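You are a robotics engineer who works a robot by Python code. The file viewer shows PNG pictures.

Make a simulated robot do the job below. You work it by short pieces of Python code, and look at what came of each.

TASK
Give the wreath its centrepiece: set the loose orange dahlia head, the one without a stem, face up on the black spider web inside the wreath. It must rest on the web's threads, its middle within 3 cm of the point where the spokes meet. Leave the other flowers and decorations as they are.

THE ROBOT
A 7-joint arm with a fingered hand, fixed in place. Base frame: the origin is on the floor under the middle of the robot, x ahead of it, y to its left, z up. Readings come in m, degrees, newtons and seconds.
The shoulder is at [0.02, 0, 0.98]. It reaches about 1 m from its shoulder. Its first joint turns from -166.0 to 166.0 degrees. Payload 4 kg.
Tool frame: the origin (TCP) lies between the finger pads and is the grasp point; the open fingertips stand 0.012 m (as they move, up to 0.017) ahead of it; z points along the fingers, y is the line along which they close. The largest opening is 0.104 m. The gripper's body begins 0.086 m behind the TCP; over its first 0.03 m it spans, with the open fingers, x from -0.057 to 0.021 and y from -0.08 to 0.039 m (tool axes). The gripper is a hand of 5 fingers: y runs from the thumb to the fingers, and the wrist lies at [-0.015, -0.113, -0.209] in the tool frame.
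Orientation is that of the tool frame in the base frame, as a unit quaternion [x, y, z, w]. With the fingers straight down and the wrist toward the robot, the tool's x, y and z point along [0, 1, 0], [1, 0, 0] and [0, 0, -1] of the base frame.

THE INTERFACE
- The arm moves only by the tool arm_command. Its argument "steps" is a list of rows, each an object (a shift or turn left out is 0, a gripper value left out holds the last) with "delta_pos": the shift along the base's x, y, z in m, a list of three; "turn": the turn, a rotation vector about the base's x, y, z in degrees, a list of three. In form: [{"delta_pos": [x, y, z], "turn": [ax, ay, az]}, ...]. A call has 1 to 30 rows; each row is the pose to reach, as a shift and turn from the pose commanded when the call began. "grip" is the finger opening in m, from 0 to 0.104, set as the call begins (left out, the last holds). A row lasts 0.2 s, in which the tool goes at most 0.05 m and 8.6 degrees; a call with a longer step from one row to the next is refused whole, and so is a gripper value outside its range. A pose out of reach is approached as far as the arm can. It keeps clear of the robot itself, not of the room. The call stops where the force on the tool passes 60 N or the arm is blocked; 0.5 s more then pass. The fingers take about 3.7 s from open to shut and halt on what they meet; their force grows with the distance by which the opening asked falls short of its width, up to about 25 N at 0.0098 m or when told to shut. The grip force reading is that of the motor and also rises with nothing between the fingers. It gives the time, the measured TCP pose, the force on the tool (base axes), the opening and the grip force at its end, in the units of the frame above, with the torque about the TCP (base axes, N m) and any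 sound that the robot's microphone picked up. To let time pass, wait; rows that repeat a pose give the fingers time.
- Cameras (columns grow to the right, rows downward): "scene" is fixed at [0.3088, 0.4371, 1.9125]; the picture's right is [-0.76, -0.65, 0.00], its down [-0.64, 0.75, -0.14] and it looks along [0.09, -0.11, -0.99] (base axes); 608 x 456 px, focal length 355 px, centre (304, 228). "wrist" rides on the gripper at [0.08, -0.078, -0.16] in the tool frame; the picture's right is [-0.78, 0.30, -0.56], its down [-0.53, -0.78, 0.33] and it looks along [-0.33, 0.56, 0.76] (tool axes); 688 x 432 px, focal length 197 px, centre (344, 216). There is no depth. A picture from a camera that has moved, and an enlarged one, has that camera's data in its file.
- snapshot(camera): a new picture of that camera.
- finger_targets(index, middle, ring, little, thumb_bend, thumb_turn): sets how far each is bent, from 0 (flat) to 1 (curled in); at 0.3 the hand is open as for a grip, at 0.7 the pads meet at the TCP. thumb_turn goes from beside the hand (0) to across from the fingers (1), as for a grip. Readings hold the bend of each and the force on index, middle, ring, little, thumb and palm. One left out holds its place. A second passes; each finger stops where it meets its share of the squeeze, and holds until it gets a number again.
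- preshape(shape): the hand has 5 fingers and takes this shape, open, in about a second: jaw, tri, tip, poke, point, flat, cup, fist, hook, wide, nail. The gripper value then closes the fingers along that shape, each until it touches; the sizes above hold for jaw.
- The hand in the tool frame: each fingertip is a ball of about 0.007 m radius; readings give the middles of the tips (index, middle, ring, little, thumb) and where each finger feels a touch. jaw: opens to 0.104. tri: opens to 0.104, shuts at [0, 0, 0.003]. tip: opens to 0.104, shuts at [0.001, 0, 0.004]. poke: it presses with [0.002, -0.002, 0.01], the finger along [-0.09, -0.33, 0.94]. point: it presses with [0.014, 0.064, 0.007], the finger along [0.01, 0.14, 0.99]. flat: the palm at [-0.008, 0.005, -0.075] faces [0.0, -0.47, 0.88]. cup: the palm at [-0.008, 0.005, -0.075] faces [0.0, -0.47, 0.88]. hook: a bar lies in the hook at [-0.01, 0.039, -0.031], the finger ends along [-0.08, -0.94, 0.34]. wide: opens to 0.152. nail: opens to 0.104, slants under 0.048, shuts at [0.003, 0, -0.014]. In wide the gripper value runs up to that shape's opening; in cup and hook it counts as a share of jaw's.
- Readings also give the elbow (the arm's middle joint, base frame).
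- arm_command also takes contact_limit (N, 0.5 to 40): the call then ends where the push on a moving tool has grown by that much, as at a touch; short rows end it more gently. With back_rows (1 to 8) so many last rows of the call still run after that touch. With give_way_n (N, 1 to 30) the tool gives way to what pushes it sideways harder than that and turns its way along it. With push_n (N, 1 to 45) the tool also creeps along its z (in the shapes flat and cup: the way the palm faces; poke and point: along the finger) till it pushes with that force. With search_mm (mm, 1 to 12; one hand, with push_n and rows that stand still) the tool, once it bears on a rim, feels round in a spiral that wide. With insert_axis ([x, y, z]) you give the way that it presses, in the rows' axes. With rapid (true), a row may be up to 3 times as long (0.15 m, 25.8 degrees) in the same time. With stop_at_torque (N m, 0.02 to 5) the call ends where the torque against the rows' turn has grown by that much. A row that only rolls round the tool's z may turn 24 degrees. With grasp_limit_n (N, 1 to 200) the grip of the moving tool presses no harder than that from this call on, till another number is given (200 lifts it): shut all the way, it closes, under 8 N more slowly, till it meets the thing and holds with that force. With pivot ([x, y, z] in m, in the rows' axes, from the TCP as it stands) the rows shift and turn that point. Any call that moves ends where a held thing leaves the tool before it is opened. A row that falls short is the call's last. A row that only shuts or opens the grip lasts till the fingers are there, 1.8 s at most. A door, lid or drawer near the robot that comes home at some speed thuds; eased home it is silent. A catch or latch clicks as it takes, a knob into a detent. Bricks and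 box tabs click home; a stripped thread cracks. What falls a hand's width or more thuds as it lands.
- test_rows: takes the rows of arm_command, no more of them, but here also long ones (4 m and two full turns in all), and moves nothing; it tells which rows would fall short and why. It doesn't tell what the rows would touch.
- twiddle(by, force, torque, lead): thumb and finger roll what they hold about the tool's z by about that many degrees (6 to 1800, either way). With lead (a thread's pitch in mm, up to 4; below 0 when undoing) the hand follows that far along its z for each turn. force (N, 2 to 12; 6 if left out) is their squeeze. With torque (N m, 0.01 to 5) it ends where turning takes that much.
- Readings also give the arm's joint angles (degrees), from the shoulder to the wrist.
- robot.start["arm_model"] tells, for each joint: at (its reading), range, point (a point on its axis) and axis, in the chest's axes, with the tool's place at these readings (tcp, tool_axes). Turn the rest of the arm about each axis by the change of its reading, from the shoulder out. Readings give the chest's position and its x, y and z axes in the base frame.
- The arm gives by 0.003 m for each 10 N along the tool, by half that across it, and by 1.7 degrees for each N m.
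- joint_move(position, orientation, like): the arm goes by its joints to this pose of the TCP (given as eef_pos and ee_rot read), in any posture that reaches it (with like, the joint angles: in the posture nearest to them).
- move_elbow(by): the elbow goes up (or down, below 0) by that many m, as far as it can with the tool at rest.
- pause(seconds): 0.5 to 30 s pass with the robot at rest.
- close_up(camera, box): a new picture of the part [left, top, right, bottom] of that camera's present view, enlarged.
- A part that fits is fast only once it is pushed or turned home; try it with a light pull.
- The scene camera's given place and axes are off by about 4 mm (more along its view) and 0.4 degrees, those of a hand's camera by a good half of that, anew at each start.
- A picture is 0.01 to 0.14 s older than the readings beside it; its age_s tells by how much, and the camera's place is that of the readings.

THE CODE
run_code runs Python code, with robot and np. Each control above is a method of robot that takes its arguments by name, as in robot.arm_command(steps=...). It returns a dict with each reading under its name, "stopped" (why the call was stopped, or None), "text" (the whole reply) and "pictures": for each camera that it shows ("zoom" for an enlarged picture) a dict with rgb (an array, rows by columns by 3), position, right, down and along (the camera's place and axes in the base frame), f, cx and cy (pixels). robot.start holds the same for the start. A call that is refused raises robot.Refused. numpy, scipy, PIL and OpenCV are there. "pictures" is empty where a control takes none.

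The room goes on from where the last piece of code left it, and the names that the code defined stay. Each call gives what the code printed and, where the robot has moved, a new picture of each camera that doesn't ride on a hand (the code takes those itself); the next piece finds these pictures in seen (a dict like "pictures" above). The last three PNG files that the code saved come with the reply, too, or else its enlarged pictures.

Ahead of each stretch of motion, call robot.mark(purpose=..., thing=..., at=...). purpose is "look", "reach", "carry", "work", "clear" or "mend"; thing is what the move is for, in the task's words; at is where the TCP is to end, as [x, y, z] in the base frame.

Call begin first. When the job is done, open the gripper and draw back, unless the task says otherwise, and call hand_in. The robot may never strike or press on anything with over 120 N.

Request:
begin()

```text
The code runs in /workdir/runs/start0.
t: 0.0
eef_pos: [0.3121, 0.2997, 1.0363]
ee_rot: [0.707, 0.707, 0.0, 0.0]
force: [-0.3, 0.6, 0.2]
ft_torque: [-0.01, 0.01, -0.01]
opening: 0.104
grasp_force: 0.0
shape: jaw
bend: [0.3, 0.3, 0.3, 0.3, 0.3, 0.97]
finger forces: [0.0, 0.0, 0.0, 0.1, 0.1, 0.0]
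fingertips: [[0.0064, 0.0582, 0.0031], [-0.0112, 0.0593, 0.0042], [-0.0278, 0.059, 0.0], [-0.0425, 0.0574, -0.0199], [0.0001, -0.0587, 0.002]]
joint angles: [17.8, -12.3, 67.1, 111.3, -21.6, 51.1, 61.5]
elbow: [-0.0583, 0.0251, 1.3514]
chest position: [-0.0007, 0.0009, 0.9801]
chest axes: [[1.0, 0.0, 0.0], [0.0, 1.0, 0.0], [0.0, 0.0, 1.0]]
at 0 s; pictures: scene
```

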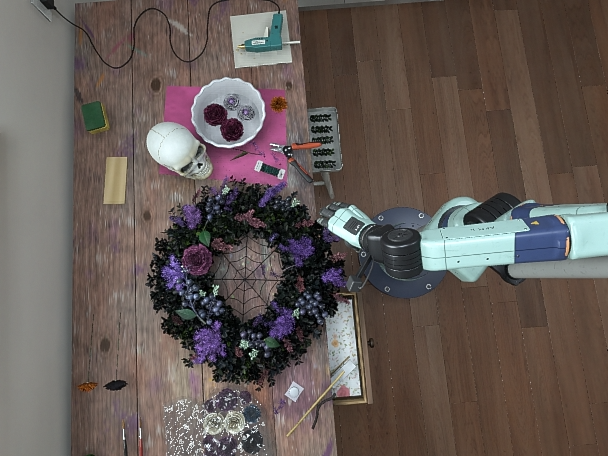

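```python
from PIL import Image
print(robot.start.keys())
print(robot.start['arm_model'])
S=robot.start['pictures']['scene']
print({k:v for k,v in S.items() if k!='rgb'})
def cu(cam,box,name):
    r=robot.close_up(camera=cam,box=box)
    p=r['pictures']['zoom']
    Image.fromarray(p['rgb']).save(name)
    print(name,p['rgb'].shape,{k:v for k,v in p.items() if k!='rgb'})
    return p
z1=cu('scene',[240,70,320,130],'a.png')
z2=cu('scene',[190,225,310,330],'b.png')
z3=cu('scene',[60,355,140,415],'c.png')
```

```text
dict_keys(['stopped', 'text', 't', 'eef_pos', 'ee_rot', 'force', 'ft_torque', 'opening', 'grasp_force', 'shape', 'bend', 'finger forces', 'fingertips', 'joint angles', 'elbow', 'chest position', 'chest axes', 'pictures', 'arm_model'])
{'at': [17.84, -12.34, 67.08, 111.3, -21.57, 51.15, 61.51], 'range': [[-164.0, 164.0], [-84.0, 118.0], [-147.0, 147.0], [2.0, 152.0], [-164.0, 164.0], [-115.0, 115.0], [-172.0, 172.0]], 'point': [[0.02, 0.0, -0.19], [0.02, 0.0, 0.0], [-0.0032, 0.0075, 0.1114], [-0.0573, 0.0249, 0.3712], [0.0247, 0.1081, 0.3375], [0.1989, 0.285, 0.2658], [0.241, 0.285, 0.2099]], 'axis': [[0.0, 0.0, -1.0], [0.3063, 0.9519, 0.0], [-0.2035, 0.0655, 0.9769], [-0.7372, 0.6464, -0.1969], [0.6742, 0.6845, -0.2773], [-0.7019, 0.4771, -0.5289], [0.6018, 0.0001, -0.7986]], 'slides': [False, False, False, False, False, False, False], 'tcp': [0.3123, 0.3, 0.0566], 'tool_axes': [[0.0, 1.0, 0.0001], [1.0, 0.0, 0.0], [0.0, 0.0001, -1.0]]}
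{'position': array([0.3088, 0.4371, 1.9125]), 'right': array([-0.7606, -0.6492,  0.    ]), 'down': array([-0.6429,  0.7533, -0.139 ]), 'along': array([ 0.0902, -0.1057, -0.9903]), 'f': 355.4, 'cx': 304.0, 'cy': 228.0, 'age_s': 0.084}
a.png (456, 608, 3) {'position': array([0.3088, 0.4371, 1.9125]), 'right': array([-0.7606, -0.6492,  0.    ]), 'down': array([-0.6429,  0.7533, -0.139 ]), 'along': array([ 0.0902, -0.1057, -0.9903]), 'f': 2701.3, 'cx': 486.4, 'cy': 1200.8, 'age_s': 0.084}
b.png (456, 608, 3) {'position': array([0.3088, 0.4371, 1.9125]), 'right': array([-0.7606, -0.6492,  0.    ]), 'down': array([-0.6429,  0.7533, -0.139 ]), 'along': array([ 0.0902, -0.1057, -0.9903]), 'f': 1543.6, 'cx': 538.5, 'cy': 13.0, 'age_s': 0.084}
c.png (456, 608, 3) {'position': array([0.3088, 0.4371, 1.9125]), 'right': array([-0.7606, -0.6492,  0.    ]), 'down': array([-0.6429,  0.7533, -0.139 ]), 'along': array([ 0.0902, -0.1057, -0.9903]), 'f': 2701.3, 'cx': 1854.4, 'cy': -965.2, 'age_s': 0.084}
at 0 s; pictures: a.png, b.png, c.png
```

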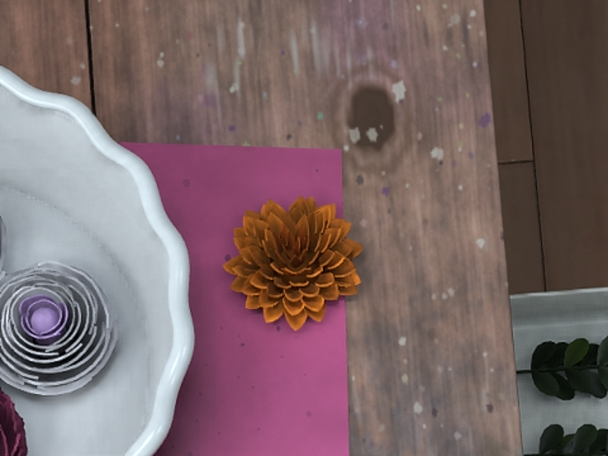

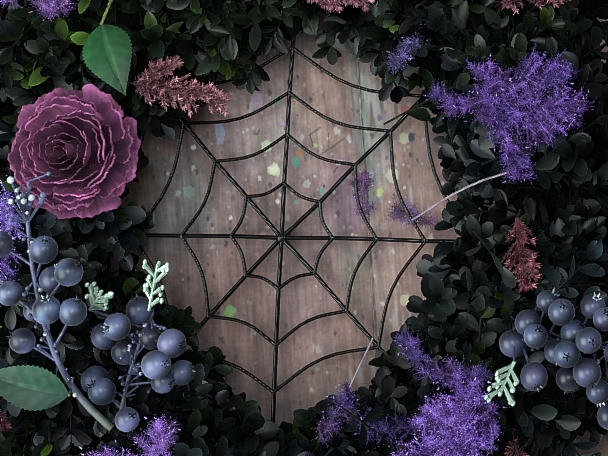

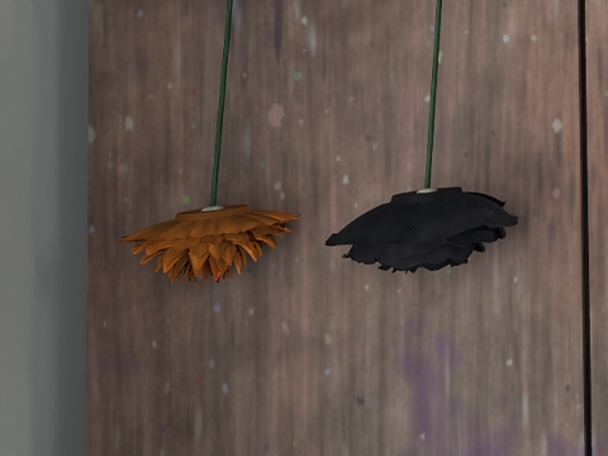

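```python
r=robot.snapshot(camera='wrist'); W0=r['pictures']['wrist']
print({k:v for k,v in W0.items() if k!='rgb'})
Image.fromarray(W0['rgb']).resize((1376,864),Image.LANCZOS).save('a.png')
Image.fromarray(S['rgb']).resize((1216,912),Image.LANCZOS).save('b.png')
def ray(p,u,v):
    d=np.array(p['along'])+np.array(p['right'])*(u-p['cx'])/p['f']+np.array(p['down'])*(v-p['cy'])/p['f']
    return np.array(p['position']),d/np.linalg.norm(d)
def atz(p,u,v,z):
    o,d=ray(p,u,v); return o+d*(z-o[2])/d[2]
def proj(p,X):
    d=np.array(X)-np.array(p['position']); z=d@np.array(p['along'])
    return np.array([p['cx']+p['f']*(d@np.array(p['right']))/z,p['cy']+p['f']*(d@np.array(p['down']))/z])
def tri(*rays):
    A=np.zeros((3,3));b=np.zeros(3)
    for o,d in rays:
        M=np.eye(3)-np.outer(d,d);A+=M;b+=M@o
    X=np.linalg.solve(A,b)
    return X,[float(np.linalg.norm(np.cross(X-o,d))) for o,d in rays]
for z in (0.7,0.75,0.8,0.85,0.9):
    print(z,atz(z1,294,262,z),atz(z2,281,238,z))
```

```text
{'position': array([0.2342, 0.3808, 1.1966]), 'right': array([ 0.2971, -0.7754,  0.5573]), 'down': array([-0.7762, -0.5359, -0.3319]), 'along': array([ 0.556 , -0.3339, -0.7612]), 'f': 196.8, 'cx': 344.0, 'cy': 216.0, 'age_s': 0.1}
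0.7 [0.78222563 0.0235854  0.7       ] [0.45682346 0.57196254 0.7       ]
0.75 [0.76270293 0.04063755 0.75      ] [0.4507194 0.5664012 0.75     ]
0.8 [0.74318022 0.0576897  0.8       ] [0.44461534 0.56083986 0.8       ]
0.85 [0.72365752 0.07474184 0.85      ] [0.43851128 0.55527852 0.85      ]
0.9 [0.70413481 0.09179399 0.9       ] [0.43240722 0.54971718 0.9       ]
at 0 s; pictures: a.png, b.png
```

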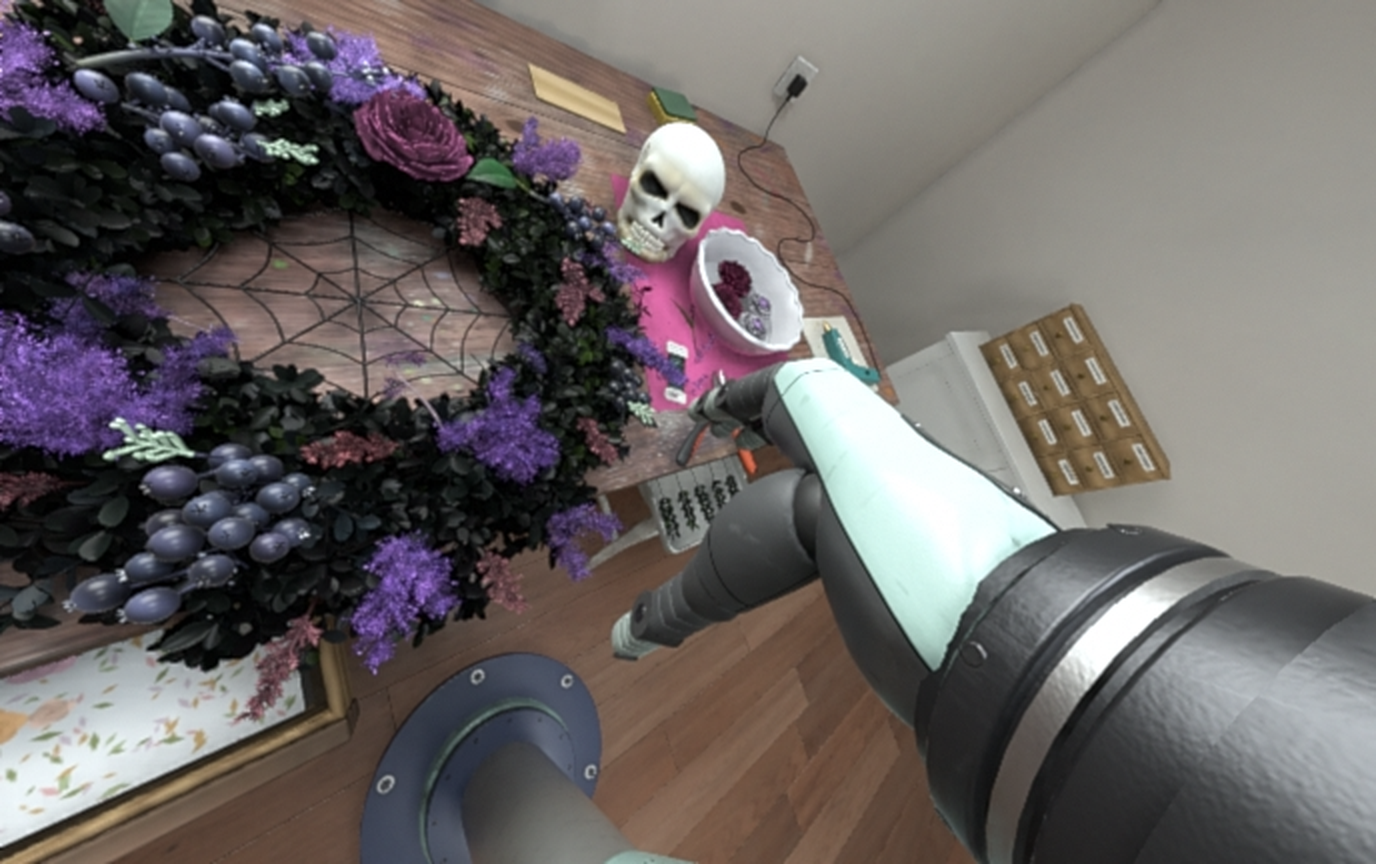

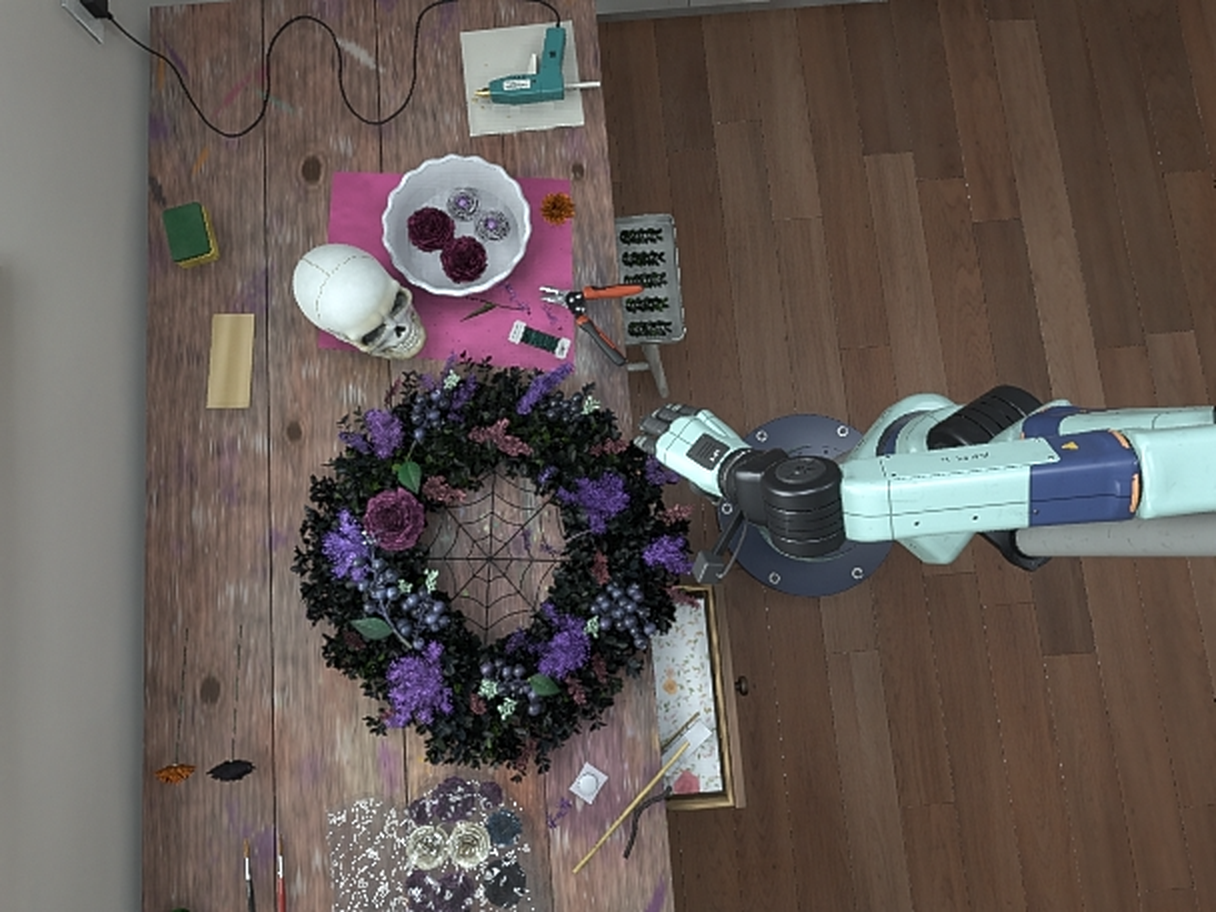

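```python
w1=cu('wrist',[100,95,270,205],'a.png')
w2=cu('wrist',[290,100,460,220],'b.png')
z4=cu('scene',[180,60,340,190],'c.png')
```

```text
a.png (432, 688, 3) {'position': array([0.2342, 0.3808, 1.1966]), 'right': array([ 0.2971, -0.7754,  0.5573]), 'down': array([-0.7762, -0.5359, -0.3319]), 'along': array([ 0.556 , -0.3339, -0.7612]), 'f': 773.1, 'cx': 968.4, 'cy': 475.2, 'age_s': 0.1}
b.png (432, 688, 3) {'position': array([0.2342, 0.3808, 1.1966]), 'right': array([ 0.2971, -0.7754,  0.5573]), 'down': array([-0.7762, -0.5359, -0.3319]), 'along': array([ 0.556 , -0.3339, -0.7612]), 'f': 708.7, 'cx': 232.4, 'cy': 417.6, 'age_s': 0.1}
c.png (456, 608, 3) {'position': array([0.3088, 0.4371, 1.9125]), 'right': array([-0.7606, -0.6492,  0.    ]), 'down': array([-0.6429,  0.7533, -0.139 ]), 'along': array([ 0.0902, -0.1057, -0.9903]), 'f': 1246.7, 'cx': 458.3, 'cy': 589.3, 'age_s': 0.084}
at 0 s; pictures: a.png, b.png, c.png
```

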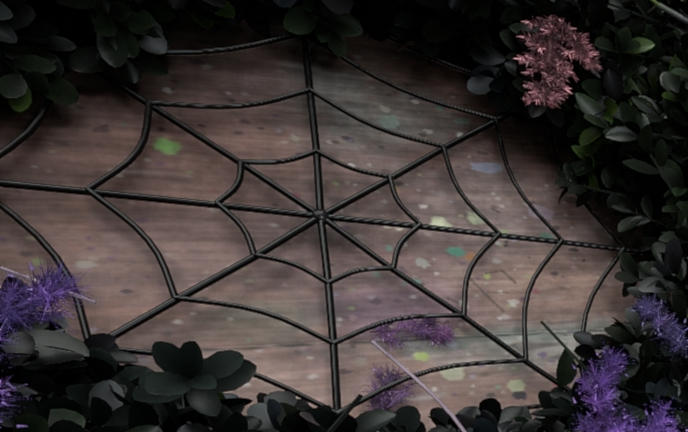

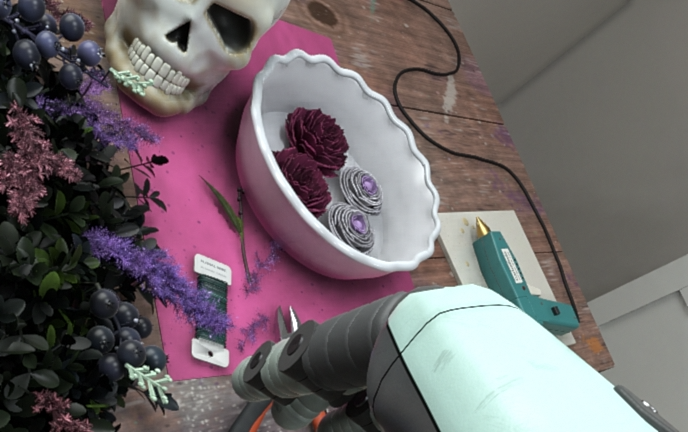

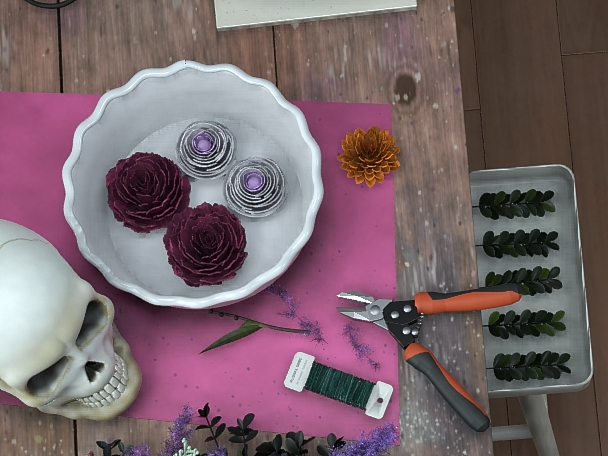

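```python
np.set_printoptions(precision=4,suppress=True)
print('hub',tri(ray(z2,281,238),ray(w1,320,215)))
print('green spot',tri(ray(z2,230,311),ray(w1,167,146)))
print('teal spot',tri(ray(z2,296,162),ray(w1,456,252)))
print('yellow spot',tri(ray(z2,274,170),ray(w1,439,223)))
print('web n',tri(ray(z2,209,315),ray(w1,149,103)))
print('web n',tri(ray(z2,346,309),ray(w1,176,297)))
print('web n',tri(ray(z2,375,239),ray(w1,333,340)))
print('web n',tri(ray(z2,288,135),ray(w1,498,234)))
print('wire hole',tri(ray(z4,380,400),ray(w2,211,354)))
print('leaf tip',tri(ray(z4,201,352),ray(w2,201,177)))
print('purple centre',tri(ray(z4,203,143),ray(w2,369,185)),tri(ray(z4,254,180),ray(w2,361,223)))
print('sticker corner',tri(ray(S,207/2,407/2),ray(W0,529/2,64/2)),tri(ray(S,254/2,314/2),ray(W0,626/2,133/2)))
print('rose',tri(ray(S,394/2,518/2),ray(W0,412/2,132/2)))
z5=cu('scene',[260,89,300,119],'a.png')
z6=cu('scene',[68,371,108,401],'b.png')
```

```text
hub (array([0.4458, 0.5639, 0.7824]), [0.0014672347919994504, 0.0014672347919996562])
green spot (array([0.4405, 0.628 , 0.7713]), [0.0010991210384641594, 0.0010991210384644272])
teal spot (array([0.4759, 0.5173, 0.7696]), [0.001925961717835948, 0.001925961717836])
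yellow spot (array([0.484 , 0.532 , 0.7718]), [0.001858255816145442, 0.001858255816145528])
web n (array([0.4483, 0.6381, 0.7837]), [0.0015533132782032703, 0.0015533132782034032])
web n (array([0.376 , 0.5707, 0.7864]), [0.001573692043888427, 0.0015736920438884038])
web n (array([0.3932, 0.5199, 0.7865]), [0.0014665695355845075, 0.001466569535584676])
web n (array([0.4915, 0.5057, 0.7828]), [0.002045996443781931, 0.002045996443781956])
wire hole (array([0.5879, 0.2276, 0.7669]), [0.002516537613833861, 0.0025165376138339577])
leaf tip (array([0.7477, 0.3032, 0.768 ]), [0.0027290818297571774, 0.002729081829757135])
purple centre (array([0.8756, 0.1511, 0.7939]), [0.002378034083549069, 0.0023780340835489683]) (array([0.8125, 0.1481, 0.7966]), [0.0024208541892264137, 0.002420854189226409])
sticker corner (array([0.9633, 0.6808, 0.7727]), [0.001366625276592595, 0.001366625276592779]) (array([1.0163, 0.5182, 0.7721]), [0.0016053559242967337, 0.0016053559242967905])
rose (array([0.5803, 0.603 , 0.868 ]), [0.004714265477298505, 0.0047142654772983645])
a.png (456, 608, 3) {'position': array([0.3088, 0.4371, 1.9125]), 'right': array([-0.7606, -0.6492,  0.    ]), 'down': array([-0.6429,  0.7533, -0.139 ]), 'along': array([ 0.0902, -0.1057, -0.9903]), 'f': 5402.5, 'cx': 668.8, 'cy': 2112.8, 'age_s': 0.084}
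b.png (456, 608, 3) {'position': array([0.3088, 0.4371, 1.9125]), 'right': array([-0.7606, -0.6492,  0.    ]), 'down': array([-0.6429,  0.7533, -0.139 ]), 'along': array([ 0.0902, -0.1057, -0.9903]), 'f': 5402.5, 'cx': 3587.2, 'cy': -2173.6, 'age_s': 0.084}
at 0 s; pictures: a.png, b.png
```

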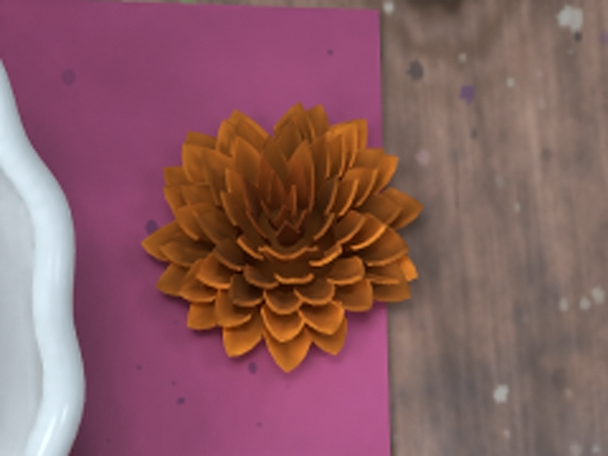

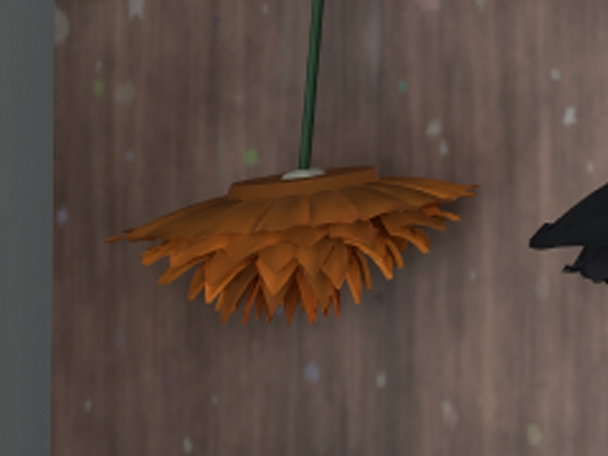

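```python
from scipy.spatial.transform import Rotation as R
tips5=[(142,244),(157,288),(189,327),(228,356),(288,372),(338,355),(410,298),(422,208),(398,157),(367,120),(300,103),(235,110),(187,133),(164,168)]
def circ(P):
    P=np.array(P);A=np.c_[2*P[:,:2],np.ones(len(P))];b=(P[:,:2]**2).sum(1)
    s=np.linalg.lstsq(A,b,rcond=None)[0];return s[:2],np.sqrt(s[2]+s[0]**2+s[1]**2)
print(circ([atz(z5,u,v,0.78) for u,v in tips5]))
rimS=[(66,185),(100,97),(185,63),(270,86),(320,160),(305,232),(250,291),(185,305),(110,277)]
rimW=[(255,90),(275,57),(335,62),(385,105),(425,165),(438,225),(415,265),(360,262),(300,210),(262,150)]
for z in (0.82,0.84,0.85,0.86,0.88):
    print(z,circ([atz(z4,u,v,z) for u,v in rimS]),circ([atz(w2,u,v,z) for u,v in rimW]))
p0=np.array(robot.start['eef_pos'])
for yaw2 in (-45,-20,0):
    rows=[{'delta_pos':list(np.array(p)-p0),'turn':[0,0,y]} for p,y in [((0.751,0.051,0.88),-45),((0.751,0.051,0.785),-45),((0.751,0.051,0.96),-45),((0.446,0.564,0.96),yaw2),((0.446,0.564,0.80),yaw2)]]
    print(robot.test_rows(steps=rows)['text'])
```

```text
(array([0.7512, 0.0504]), np.float64(0.03149653880143447))
0.82 (array([0.8443, 0.1901]), np.float64(0.11884837305618062)) (array([0.849 , 0.1942]), np.float64(0.12024624381676106))
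0.84 (array([0.8345, 0.1946]), np.float64(0.11667265913295133)) (array([0.8164, 0.2041]), np.float64(0.11386035726250154))
0.85 (array([0.8296, 0.1968]), np.float64(0.11558480217133602)) (array([0.8001, 0.209 ]), np.float64(0.11066741398536793))
0.86 (array([0.8247, 0.1991]), np.float64(0.11449694520972348)) (array([0.7837, 0.214 ]), np.float64(0.10747447070823644))
0.88 (array([0.8149, 0.2036]), np.float64(0.1123212312865015)) (array([0.7511, 0.2239]), np.float64(0.10108858415397444))
every row is in reach
fingertips at the last pose, as now bent (base frame): [[0.491, 0.528, 0.797], [0.48, 0.515, 0.796], [0.468, 0.503, 0.8], [0.456, 0.494, 0.819], [0.405, 0.606, 0.798]]
every row is in reach
fingertips at the last pose, as now bent (base frame): [[0.503, 0.55, 0.797], [0.498, 0.534, 0.796], [0.492, 0.518, 0.8], [0.485, 0.504, 0.819], [0.391, 0.584, 0.798]]
every row is in reach
fingertips at the last pose, as now bent (base frame): [[0.504, 0.57, 0.797], [0.505, 0.553, 0.796], [0.505, 0.536, 0.8], [0.503, 0.521, 0.819], [0.387, 0.564, 0.798]]
at 0 s; pictures: scene
```

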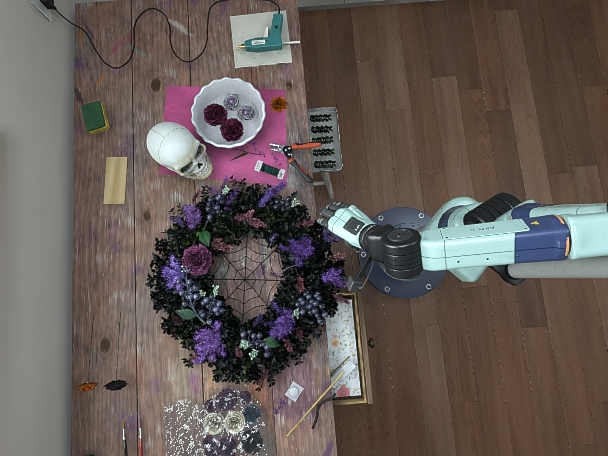

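```python
cmd_p=p0.copy(); cmd_yaw=0.0
def rows_to(pts,yaw=None,step=0.04,n=None):
    # smooth path through control points (Bezier), eased in and out
    P=[cmd_p]+[np.array(p,float) for p in pts]
    def bez(t):
        Q=list(P)
        while len(Q)>1: Q=[(1-t)*a+t*b for a,b in zip(Q[:-1],Q[1:])]
        return Q[0]
    C=np.array([bez(t) for t in np.linspace(0,1,400)])
    s=np.r_[0,np.cumsum(np.linalg.norm(np.diff(C,axis=0),axis=1))]
    dy=0 if yaw is None else yaw-cmd_yaw
    if n is None: n=int(max(2,np.ceil(1.3*s[-1]/step),np.ceil(1.3*abs(dy)/7)))
    rows=[]
    for i in range(1,n+1):
        t=i/n; e=0.4*t+0.6*(3*t*t-2*t**3)
        q=np.array([np.interp(e*s[-1],s,C[:,k]) for k in range(3)])
        rows.append({'delta_pos':[float(x) for x in q-cmd_p],'turn':[0,0,float(dy*e)]})
    return rows
def go(pts,yaw=None,step=0.04,n=None,**kw):
    global cmd_p,cmd_yaw
    r=robot.arm_command(steps=rows_to(pts,yaw,step,n),**kw)
    cmd_p=np.array(pts[-1],float) if not r['stopped'] else np.array(r['eef_pos'])
    if yaw is not None: cmd_yaw=yaw
    print(r['text']); return r
robot.mark(purpose='reach',thing='loose orange dahlia head',at=[0.751,0.051,0.85])
r=robot.preshape(shape='tri'); print(r['text'])
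r=go([(0.72,0.065,1.0),(0.751,0.051,0.85)],yaw=-35,step=0.045,grip=0.095)
W1=robot.snapshot(camera='wrist')['pictures']['wrist']
Image.fromarray(W1['rgb']).resize((1376,864),Image.LANCZOS).save('a.png')
u,v=proj(W1,(0.751,0.0505,0.78)); print(u,v)
w3=cu('wrist',[int(u-57),int(v-36),int(u+57),int(v+36)],'b.png')
```

```text
t: 0.9
eef_pos: [0.3121, 0.2997, 1.0363]
ee_rot: [0.707, 0.707, 0.0, 0.0]
force: [0.1, -0.1, 0.1]
ft_torque: [-0.01, -0.01, 0.03]
opening: 0.1019
grasp_force: 0.1
shape: tri
bend: [0.31, 0.3, 0.92, 0.92, 0.3, 0.97]
finger forces: [0.1, 0.0, 0.1, 0.0, 0.0, 0.0]
fingertips: [[0.009, 0.0578, 0.0029], [-0.0095, 0.0589, 0.0043], [-0.0243, -0.0081, -0.0498], [-0.037, -0.0082, -0.0561], [0.0001, -0.0587, 0.002]]
joint angles: [17.8, -12.4, 67.1, 111.3, -21.6, 51.2, 61.5]
elbow: [-0.0583, 0.0251, 1.3514]
chest position: [-0.0007, 0.0009, 0.9801]
chest axes: [[1.0, 0.0, 0.0], [0.0, 1.0, 0.0], [0.0, 0.0, 1.0]]
t: 4.9
eef_pos: [0.7506, 0.0511, 0.8498]
ee_rot: [0.887, 0.462, -0.001, -0.001]
force: [-0.7, 0.4, -0.3]
ft_torque: [0.01, -0.01, -0.03]
opening: 0.0961
grasp_force: 0.0
shape: tri
bend: [0.34, 0.34, 0.95, 0.96, 0.33, 0.98]
finger forces: [0.1, 0.1, 0.1, 0.1, 0.0, 0.0]
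fingertips: [[0.0079, 0.0523, 0.0053], [-0.0103, 0.0537, 0.0037], [-0.0247, -0.0069, -0.0549], [-0.0375, -0.0076, -0.0622], [0.0, -0.0545, 0.0024]]
joint angles: [10.6, 56.5, 39.3, 64.3, -73.3, 57.2, 79.9]
elbow: [0.3306, -0.0576, 1.1899]
joints allow a turn about the tool's z of: [60.0, -120.0]
chest position: [-0.0007, 0.0009, 0.9801]
chest axes: [[1.0, 0.0, 0.0], [0.0, 1.0, 0.0], [0.0, 0.0, 1.0]]
310.27450388441093 263.96753553130713
b.png (432, 688, 3) {'position': array([0.7339, 0.1611, 1.0096]), 'right': array([-0.203 , -0.8061,  0.5559]), 'down': array([-0.9427,  0.0073, -0.3336]), 'along': array([ 0.2649, -0.5918, -0.7614]), 'f': 1181.1, 'cx': 548.0, 'cy': -66.0, 'age_s': 0.071}
at 5 s; pictures: scene, a.png, b.png
```

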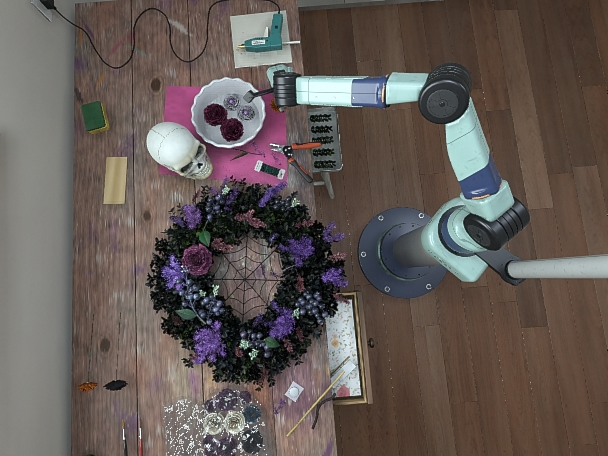

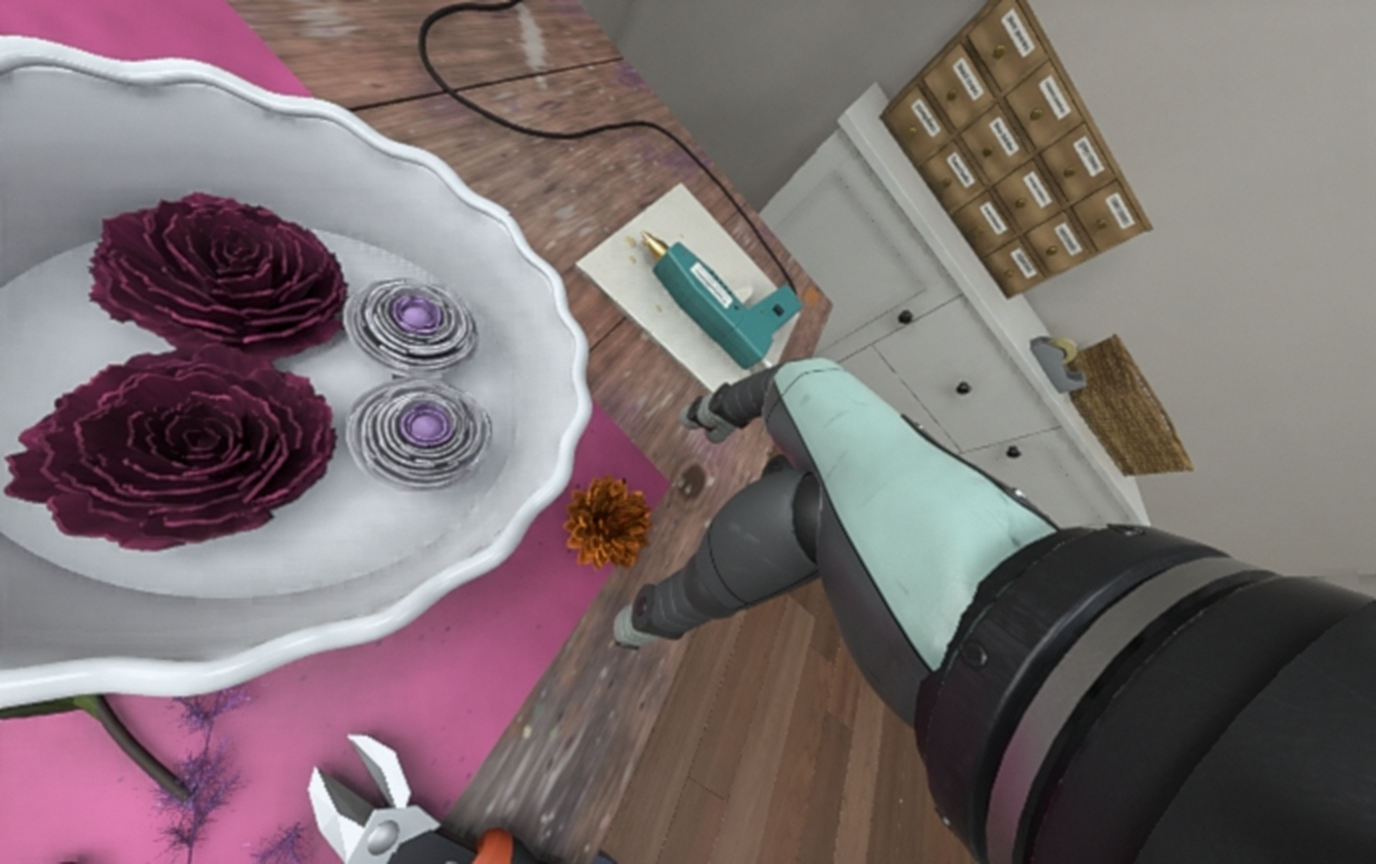

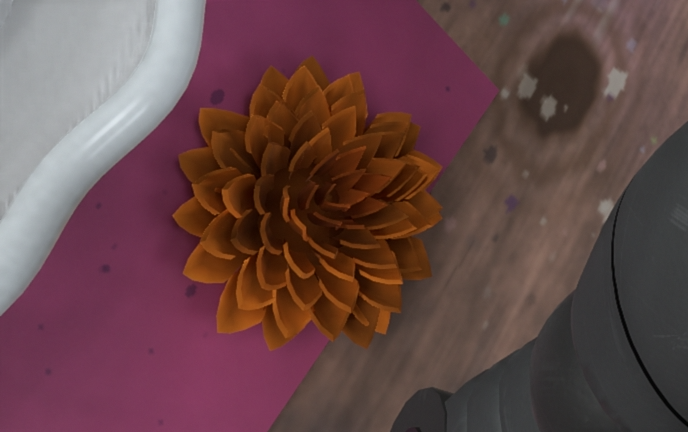

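```python
print('mat corner',tri(ray(z5,379,11),ray(w3,498,92)))
print('spot',tri(ray(z5,467,93),ray(w3,511,202)))
print('spot',tri(ray(z5,69,77),ray(w3,217,96)),tri(ray(z5,152,227),ray(w3,217,96)))
print('spot',tri(ray(z5,252,368),ray(w3,191,290)))
print('purple (wrist only)',tri(ray(W1,419/2,314/2),ray(w2,369,185)),tri(ray(W1,427/2,425/2),ray(w2,361,223)))
print('purple (scene+wrist)',tri(ray(W1,419/2,314/2),ray(z4,203,143)),tri(ray(W1,427/2,425/2),ray(z4,254,180)))
print('stem end',tri(ray(W1,187/2,796/2),ray(w2,248,274)),tri(ray(W1,187/2,796/2),ray(z4,310,333)))
tw=[(312,57),(272,66),(200,108),(179,155),(173,216),(183,274),(218,332),(271,351),(366,347),(431,277),(442,213),(411,115),(360,72)]
for z in (0.77,0.775,0.78,0.785):
    print(z,circ([atz(w3,u,v,z) for u,v in tw]),circ([atz(z5,u,v,z) for u,v in tips5]))
for a,b in [((288,372),(218,332)),((228,356),(183,274)),((189,327),(173,216)),((157,288),(179,155)),((142,244),(200,108)),((338,355),(271,351))]:
    print(tri(ray(z5,*a),ray(w3,*b)))
```

```text
mat corner (array([ 0.7808, -0.0137,  0.7506]), [0.0011435142636100062, 0.0011435142636101016])
spot (array([ 0.7521, -0.0112,  0.7511]), [0.001366833650499956, 0.0013668336504999803])
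spot (array([0.7612, 0.102 , 0.8863]), [0.011746821595479637, 0.01174682159547964]) (array([0.7865, 0.0604, 0.7492]), [0.0019293763504435258, 0.0019293763504435216])
spot (array([0.7444, 0.0738, 0.7564]), [0.00212788481623439, 0.0021278848162344585])
purple (wrist only) (array([0.8771, 0.1525, 0.7927]), [0.0005046431297627107, 0.0005046431297626759]) (array([0.8129, 0.1504, 0.7965]), [0.0001754554200635479, 0.00017545542006356304])
purple (scene+wrist) (array([0.8679, 0.1525, 0.807 ]), [0.0004939660169707747, 0.0004939660169706647]) (array([0.805 , 0.1508, 0.8146]), [0.00114258574453971, 0.0011425857445397478])
stem end (array([0.6874, 0.2247, 0.7656]), [0.0033380108885765745, 0.003338010888576524]) (array([0.6841, 0.2201, 0.7639]), [0.0025558212010148595, 0.002555821201014915])
0.77 (array([0.7567, 0.0519]), np.float64(0.03150120641782978)) (array([0.7551, 0.047 ]), np.float64(0.03177465393434029))
0.775 (array([0.7562, 0.0542]), np.float64(0.030843835666193187)) (array([0.7531, 0.0487]), np.float64(0.031635596367882726))
0.78 (array([0.7557, 0.0565]), np.float64(0.030186464914579273)) (array([0.7512, 0.0504]), np.float64(0.03149653880143447))
0.785 (array([0.7552, 0.0588]), np.float64(0.029529094162955585)) (array([0.7492, 0.0521]), np.float64(0.031357481234987473))
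(array([0.735 , 0.0715, 0.7629]), [0.0022439399114855822, 0.0022439399114856664])
(array([0.7475, 0.0776, 0.7642]), [0.002138119337692954, 0.0021381193376930393])
(array([0.7594, 0.0776, 0.7623]), [0.002189070672600011, 0.00218907067260001])
(array([0.7724, 0.0739, 0.7588]), [0.0019561178959573914, 0.0019561178959573195])
(array([0.7826, 0.0674, 0.7568]), [0.0019102699394793927, 0.0019102699394792342])
(array([0.7292, 0.0607, 0.7622]), [0.0021568145215471136, 0.002156814521547062])
at 5 s; pictures: none, as the robot has not moved
```

```python
w4=cu('wrist',[270,80,442,188],'a.png')
w5=cu('wrist',[50,324,222,432],'b.png')
z7=cu('scene',[220,5,310,72],'c.png')
```

```text
a.png (432, 688, 3) {'position': array([0.7339, 0.1611, 1.0096]), 'right': array([-0.203 , -0.8061,  0.5559]), 'down': array([-0.9427,  0.0073, -0.3336]), 'along': array([ 0.2649, -0.5918, -0.7614]), 'f': 787.4, 'cx': 296.0, 'cy': 544.0, 'age_s': 0.071}
b.png (432, 688, 3) {'position': array([0.7339, 0.1611, 1.0096]), 'right': array([-0.203 , -0.8061,  0.5559]), 'down': array([-0.9427,  0.0073, -0.3336]), 'along': array([ 0.2649, -0.5918, -0.7614]), 'f': 787.4, 'cx': 1176.0, 'cy': -432.0, 'age_s': 0.071}
c.png (456, 608, 3) {'position': array([0.3088, 0.4371, 1.9125]), 'right': array([-0.7606, -0.6492,  0.    ]), 'down': array([-0.6429,  0.7533, -0.139 ]), 'along': array([ 0.0902, -0.1057, -0.9903]), 'f': 2401.1, 'cx': 567.5, 'cy': 1508.2, 'age_s': 0.088}
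at 5 s; pictures: a.png, b.png, c.png
```

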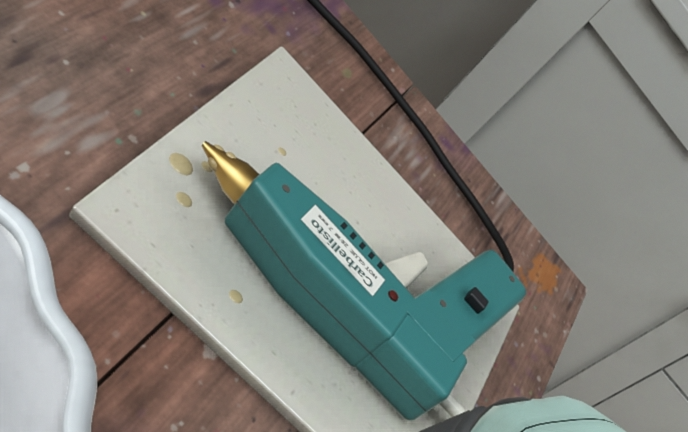

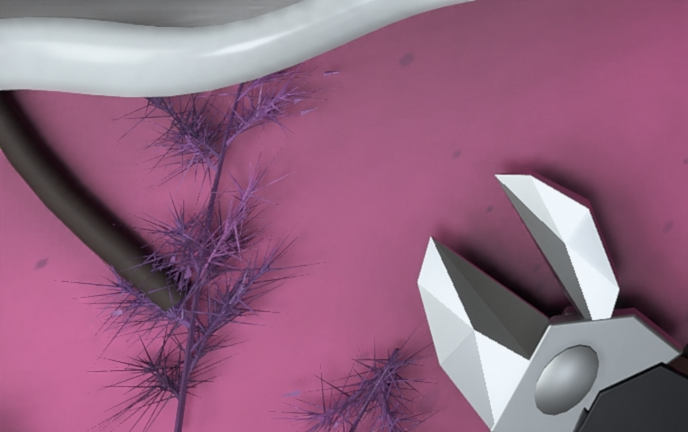

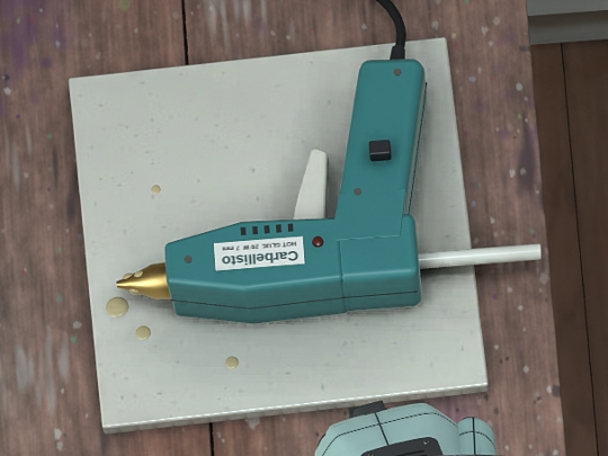

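```python
from scipy.optimize import least_squares
obs={
'green':([(z2,230,311),(w1,167,146)],1),'teal':([(z2,296,162),(w1,456,252)],1),'yel':([(z2,274,170),(w1,439,223)],1),
'st1':([(S,207/2,407/2),(W0,529/2,64/2)],1),'st2':([(S,254/2,314/2),(W0,626/2,133/2)],1),
'mat':([(z5,379,11),(w3,498,92)],1),'sp1':([(z5,467,93),(w3,511,202)],1),'sp2':([(z5,152,227),(w3,217,96)],1),'sp3':([(z5,252,368),(w3,191,290)],1),
'sp4':([(z5,415,70),(w3,490,154)],1),
'hub':([(z2,281,238),(w1,320,215)],0),'n1':([(z2,209,315),(w1,149,103)],0),'n2':([(z2,346,309),(w1,176,297)],0),'n3':([(z2,375,239),(w1,333,340)],0),'n4':([(z2,288,135),(w1,498,234)],0),
'hole':([(z4,380,400),(w2,211,354)],0),'leaf':([(z4,201,352),(w2,201,177)],0),
'p1':([(z4,203,143),(w2,369,185),(W1,419/2,314/2)],0),'p2':([(z4,254,180),(w2,361,223),(W1,427/2,425/2)],0),
't1':([(z7,69,78),(w4,282,46),(w2,514,211)],0),'t2':([(z7,104,427),(w4,74,206)],0),
'nozzle':([(z7,117,283),(w4,204,143),(w2,477,218)],0),'d1':([(z7,117,306),(w4,181,163)],0),'d2':([(z7,232,362),(w4,236,296)],0),
'pl1':([(z4,337,295),(w5,496,175),(w2,291,306)],0),'pl2':([(z4,337,309),(w5,431,237),(w2,278,307)],0),
}
for i,(a,b) in enumerate([((288,372),(218,332)),((228,356),(183,274)),((189,327),(173,216)),((157,288),(179,155)),((142,244),(200,108)),((338,355),(271,351))]):
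    obs['pet%d'%i]=([(z5,*a),(w3,*b)],0)
def corr(p,x):
    k=0 if p['position'][2]>1.8 else 6
    M=np.c_[p['right'],p['down'],p['along']]
    M2=M@R.from_rotvec(x[k+3:k+6]).as_matrix()
    q=dict(p);q.update(position=np.array(p['position'])+M@x[k:k+3],right=M2[:,0],down=M2[:,1],along=M2[:,2]);return q
def bundle(obs):
    names=list(obs)
    X0=np.array([tri(*[ray(*o) for o in obs[n][0]])[0] for n in names])
    sig=np.r_[.004,.004,.008,[np.radians(.4)]*3,.0025,.0025,.004,[np.radians(.25)]*3]
    def res(x):
        out=list(x[:12]/sig)
        for i,n in enumerate(names):
            X=x[13+3*i:16+3*i]
            for p,u,v in obs[n][0]:
                out+=list((proj(corr(p,x),X)-[u,v])/(0.6 if p['f']<400 else 1.5))
            if obs[n][1]: out.append((X[2]-x[12])/0.0007)
        return np.array(out)
    s=least_squares(res,np.r_[np.zeros(12),0.77,X0.ravel()],loss='soft_l1',x_scale=0.003)
    C=np.linalg.inv(s.jac.T@s.jac)
    print('cost',s.cost,len(s.fun),'cam',s.x[:12],'table',s.x[12],np.sqrt(C[12,12]))
    return s.x,{n:s.x[13+3*i:16+3*i] for i,n in enumerate(names)}
bx,PT=bundle(obs)
for n in PT: print(n,PT[n])
for z in (0.765,0.77,0.775,0.78):
    print(z,circ([atz(corr(w3,bx),u,v,z) for u,v in tw]),circ([atz(corr(z5,bx),u,v,z) for u,v in tips5]))
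```

```text
cost 3.9644345803606953 162 cam [ 0.0006  0.0009 -0.0004 -0.0016 -0.0025  0.0006  0.0003 -0.0005  0.0012
 -0.004   0.0003 -0.0058] table 0.7593014883725915 0.0033742333262617523
green [0.4429 0.6324 0.7592]
teal [0.4783 0.5197 0.7592]
yel [0.4873 0.5351 0.7594]
st1 [0.973  0.6863 0.7594]
st2 [1.026  0.5212 0.7594]
mat [ 0.7778 -0.0074  0.7595]
sp1 [ 0.7499 -0.0054  0.7591]
sp2 [0.783  0.0654 0.7593]
sp3 [0.7434 0.0761 0.7594]
sp4 [ 0.7624 -0.0019  0.7592]
hub [0.4486 0.5676 0.77  ]
n1 [0.4508 0.6433 0.7712]
n2 [0.3778 0.5753 0.772 ]
n3 [0.3956 0.5231 0.7727]
n4 [0.4943 0.508  0.7724]
hole [0.5876 0.2284 0.7656]
leaf [0.7497 0.3037 0.763 ]
p1 [0.877  0.1512 0.79  ]
p2 [0.8125 0.1491 0.7945]
t1 [ 1.1058 -0.0897  0.7656]
t2 [0.9585 0.0463 0.7674]
nozzle [ 0.9994 -0.013   0.7802]
d1 [ 0.9994 -0.0089  0.766 ]
d2 [ 0.933  -0.0239  0.7663]
pl1 [0.6867 0.1775 0.7677]
pl2 [0.6791 0.1874 0.7639]
pet0 [0.7341 0.0739 0.7663]
pet1 [0.7463 0.08   0.7676]
pet2 [0.758  0.0802 0.7664]
pet3 [0.7703 0.0772 0.7646]
pet4 [0.7796 0.0717 0.7651]
pet5 [0.7283 0.0634 0.766 ]
0.765 (array([0.7564, 0.0487]), np.float64(0.032076010072725016)) (array([0.7568, 0.0489]), np.float64(0.031891361792682774))
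0.77 (array([0.7559, 0.051 ]), np.float64(0.03141882248367196)) (array([0.7548, 0.0506]), np.float64(0.03175243953282326))
0.775 (array([0.7555, 0.0533]), np.float64(0.03076163489458813)) (array([0.7529, 0.0523]), np.float64(0.03161351727295089))
0.78 (array([0.755 , 0.0556]), np.float64(0.03010444730552786)) (array([0.7509, 0.054 ]), np.float64(0.03147459501309076))
at 5 s; pictures: none, as the robot has not moved
```

```python
robot.mark(purpose='reach',thing='loose orange dahlia head',at=[0.7565,0.0503,0.776])
r=go([(0.7565,0.0503,0.83),(0.7565,0.0503,0.79)],step=0.02,grip=0.08)
r=go([(0.7565,0.0503,0.776)],n=5,contact_limit=2.5)
W2=robot.snapshot(camera='wrist')['pictures']['wrist']
u,v=proj(W2,(0.756,0.050,0.77)); print(u,v)
w6=cu('wrist',[int(u-110),int(v-69),int(u+110),int(v+69)],'b.png')
```

```text
t: 6.2
eef_pos: [0.7571, 0.0509, 0.7887]
ee_rot: [0.886, 0.463, 0.0, 0.0]
force: [0.5, 0.5, 0.2]
ft_torque: [0.01, 0.05, 0.01]
opening: 0.08
grasp_force: 0.1
shape: tri
bend: [0.4, 0.41, 0.96, 0.97, 0.39, 0.99]
finger forces: [0.0, 0.0, 0.0, 0.0, 0.1, 0.0]
fingertips: [[0.0077, 0.0463, 0.0051], [-0.0092, 0.0449, 0.0044], [-0.0252, -0.0074, -0.0557], [-0.0367, -0.0083, -0.0616], [-0.0001, -0.0435, 0.0039]]
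joint angles: [9.4, 61.7, 37.0, 64.1, -77.2, 53.6, 84.2]
elbow: [0.348, -0.0562, 1.1603]
joints allow a turn about the tool's z of: [60.0, -120.0]
chest position: [-0.0007, 0.0009, 0.9801]
chest axes: [[1.0, 0.0, 0.0], [0.0, 1.0, 0.0], [0.0, 0.0, 1.0]]
t: 7.6
eef_pos: [0.7563, 0.0513, 0.7762]
ee_rot: [0.887, 0.462, 0.0, -0.001]
force: [0.2, 0.5, -0.1]
ft_torque: [0.0, -0.02, 0.03]
opening: 0.0827
grasp_force: 0.0
shape: tri
bend: [0.39, 0.39, 0.95, 0.96, 0.38, 0.98]
finger forces: [0.1, 0.0, 0.0, 0.0, 0.1, 0.1]
fingertips: [[0.0084, 0.0476, 0.004], [-0.0088, 0.0472, 0.0045], [-0.0249, -0.0072, -0.0544], [-0.0367, -0.0081, -0.0613], [0.0001, -0.0475, 0.0041]]
joint angles: [9.0, 62.6, 36.1, 64.3, -77.8, 52.6, 85.4]
elbow: [0.3536, -0.0526, 1.1548]
joints allow a turn about the tool's z of: [60.0, -120.0]
chest position: [-0.0007, 0.0009, 0.9801]
chest axes: [[1.0, 0.0, 0.0], [0.0, 1.0, 0.0], [0.0, 0.0, 1.0]]
337.55623261420493 255.40882429584386
b.png (432, 688, 3) {'position': array([0.7398, 0.1606, 0.9369]), 'right': array([-0.2005, -0.8077,  0.5544]), 'down': array([-0.9433,  0.0064, -0.332 ]), 'along': array([ 0.2646, -0.5895, -0.7632]), 'f': 615.6, 'cx': 365.9, 'cy': 94.0, 'age_s': 0.083}
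at 8 s; pictures: scene, b.png
```

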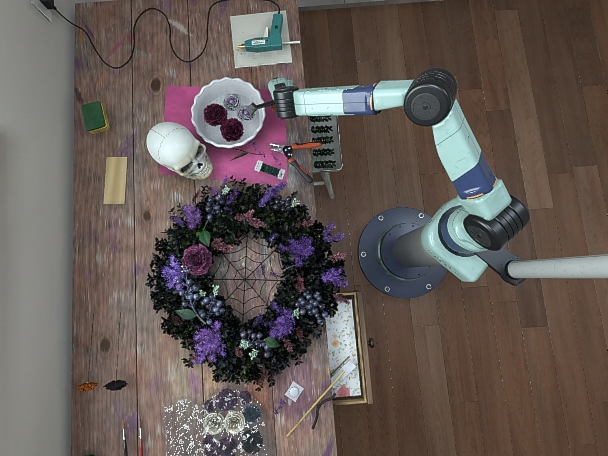

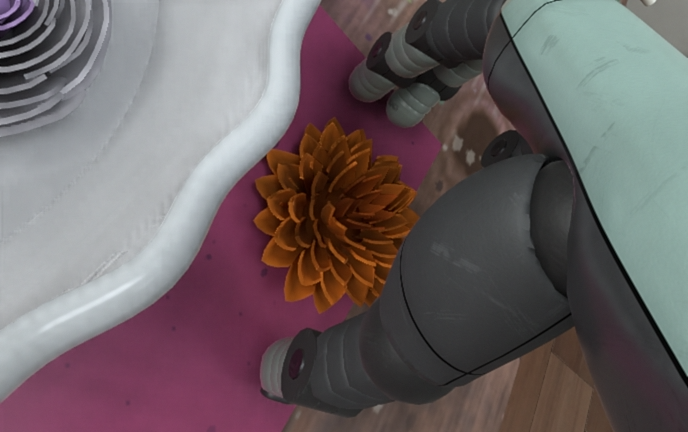

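```python
obs['mat'][0].append((w6,442,146))
for n,uv in zip(['pet0','pet1','pet2','pet3','pet4','pet5'],[(285,301),(262,261),(254,221),(256,181),(267,151),(319,314)]):
    print(n,proj(corr(w6,bx),PT[n]),uv); obs[n][0].append((w6,*uv))
bx,PT=bundle(obs)
for n in PT:
    if n[:3] in('pet','hub','mat'): print(n,PT[n])
print(circ([atz(corr(w3,bx),u,v,PT['pet2'][2]) for u,v in tw]))
def tipsB(r): return np.array(r['eef_pos'])+R.from_quat(r['ee_rot']).apply(np.array(r['fingertips']))
T=tipsB(r);print(T,[proj(corr(w6,bx),t) for t in T])
```

```text
pet0 [282.7226 304.3373] (285, 301)
pet1 [259.0682 264.4139] (262, 261)
pet2 [250.7733 224.7291] (254, 221)
pet3 [251.7221 183.8879] (256, 181)
pet4 [264.0446 152.8182] (267, 151)
pet5 [316.4916 317.3246] (319, 314)
cost 12.903695544684151 176 cam [ 0.0015 -0.0009 -0.0003 -0.0023 -0.005   0.0033  0.      0.      0.001
 -0.      0.0026 -0.0011] table 0.7613973181549182 0.0032933721710384648
mat [ 0.7783 -0.0066  0.7616]
hub [0.4513 0.5683 0.7707]
pet0 [0.735  0.0744 0.7683]
pet1 [0.7471 0.0807 0.7701]
pet2 [0.7586 0.081  0.7693]
pet3 [0.7705 0.0782 0.7686]
pet4 [0.7796 0.0728 0.7691]
pet5 [0.7292 0.064  0.7679]
(array([0.7568, 0.0505]), np.float64(0.03154354415664277))
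[[0.8001 0.0309 0.7721]
 [0.7899 0.017  0.7716]
 [0.7362 0.0349 0.8306]
 [0.7287 0.0258 0.8375]
 [0.7174 0.0786 0.7722]] [array([367.9296,  85.3499]), array([403.5571, 112.3684]), array([537.8061, 246.2465]), array([591.5484, 267.3079]), array([287.8968, 371.1602])]
at 8 s; pictures: none, as the robot has not moved
```

```python
robot.mark(purpose='reach',thing='loose orange dahlia head',at=[0.7565,0.0503,0.774])
r=robot.arm_command(steps=[{'delta_pos':[0,0,-0.002]},{'delta_pos':[0,0,-0.002]}],grip=0.0,grasp_limit_n=4)
cmd_p=cmd_p+[0,0,-0.002]
print(r['text'])
w7=cu('wrist',[227,186,447,324],'b.png')
```

```text
t: 8.6
eef_pos: [0.7578, 0.0519, 0.7748]
ee_rot: [0.887, 0.462, 0.0, 0.0]
force: [-0.2, -0.2, -0.1]
ft_torque: [-0.01, 0.01, 0.0]
opening: 0.0658
grasp_force: 0.1
shape: tri
bend: [0.46, 0.48, 0.95, 0.96, 0.42, 0.99]
finger forces: [0.0, 0.1, 0.1, 0.0, 0.0, 0.0]
fingertips: [[0.0079, 0.0381, 0.0042], [-0.0094, 0.0356, 0.0038], [-0.0249, -0.0072, -0.0544], [-0.0367, -0.0081, -0.0613], [0.0007, -0.0421, 0.0036]]
joint angles: [8.9, 62.7, 35.9, 64.3, -77.9, 52.5, 85.7]
elbow: [0.3549, -0.0513, 1.1541]
joints allow a turn about the tool's z of: [60.0, -120.0]
chest position: [-0.0007, 0.0009, 0.9801]
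chest axes: [[1.0, 0.0, 0.0], [0.0, 1.0, 0.0], [0.0, 0.0, 1.0]]
b.png (432, 688, 3) {'position': array([0.7391, 0.161 , 0.9347]), 'right': array([-0.201 , -0.8067,  0.5557]), 'down': array([-0.9436,  0.0068, -0.3313]), 'along': array([ 0.2634, -0.5908, -0.7625]), 'f': 615.6, 'cx': 365.9, 'cy': 94.0, 'age_s': 0.097}
at 9 s; pictures: scene, b.png
```

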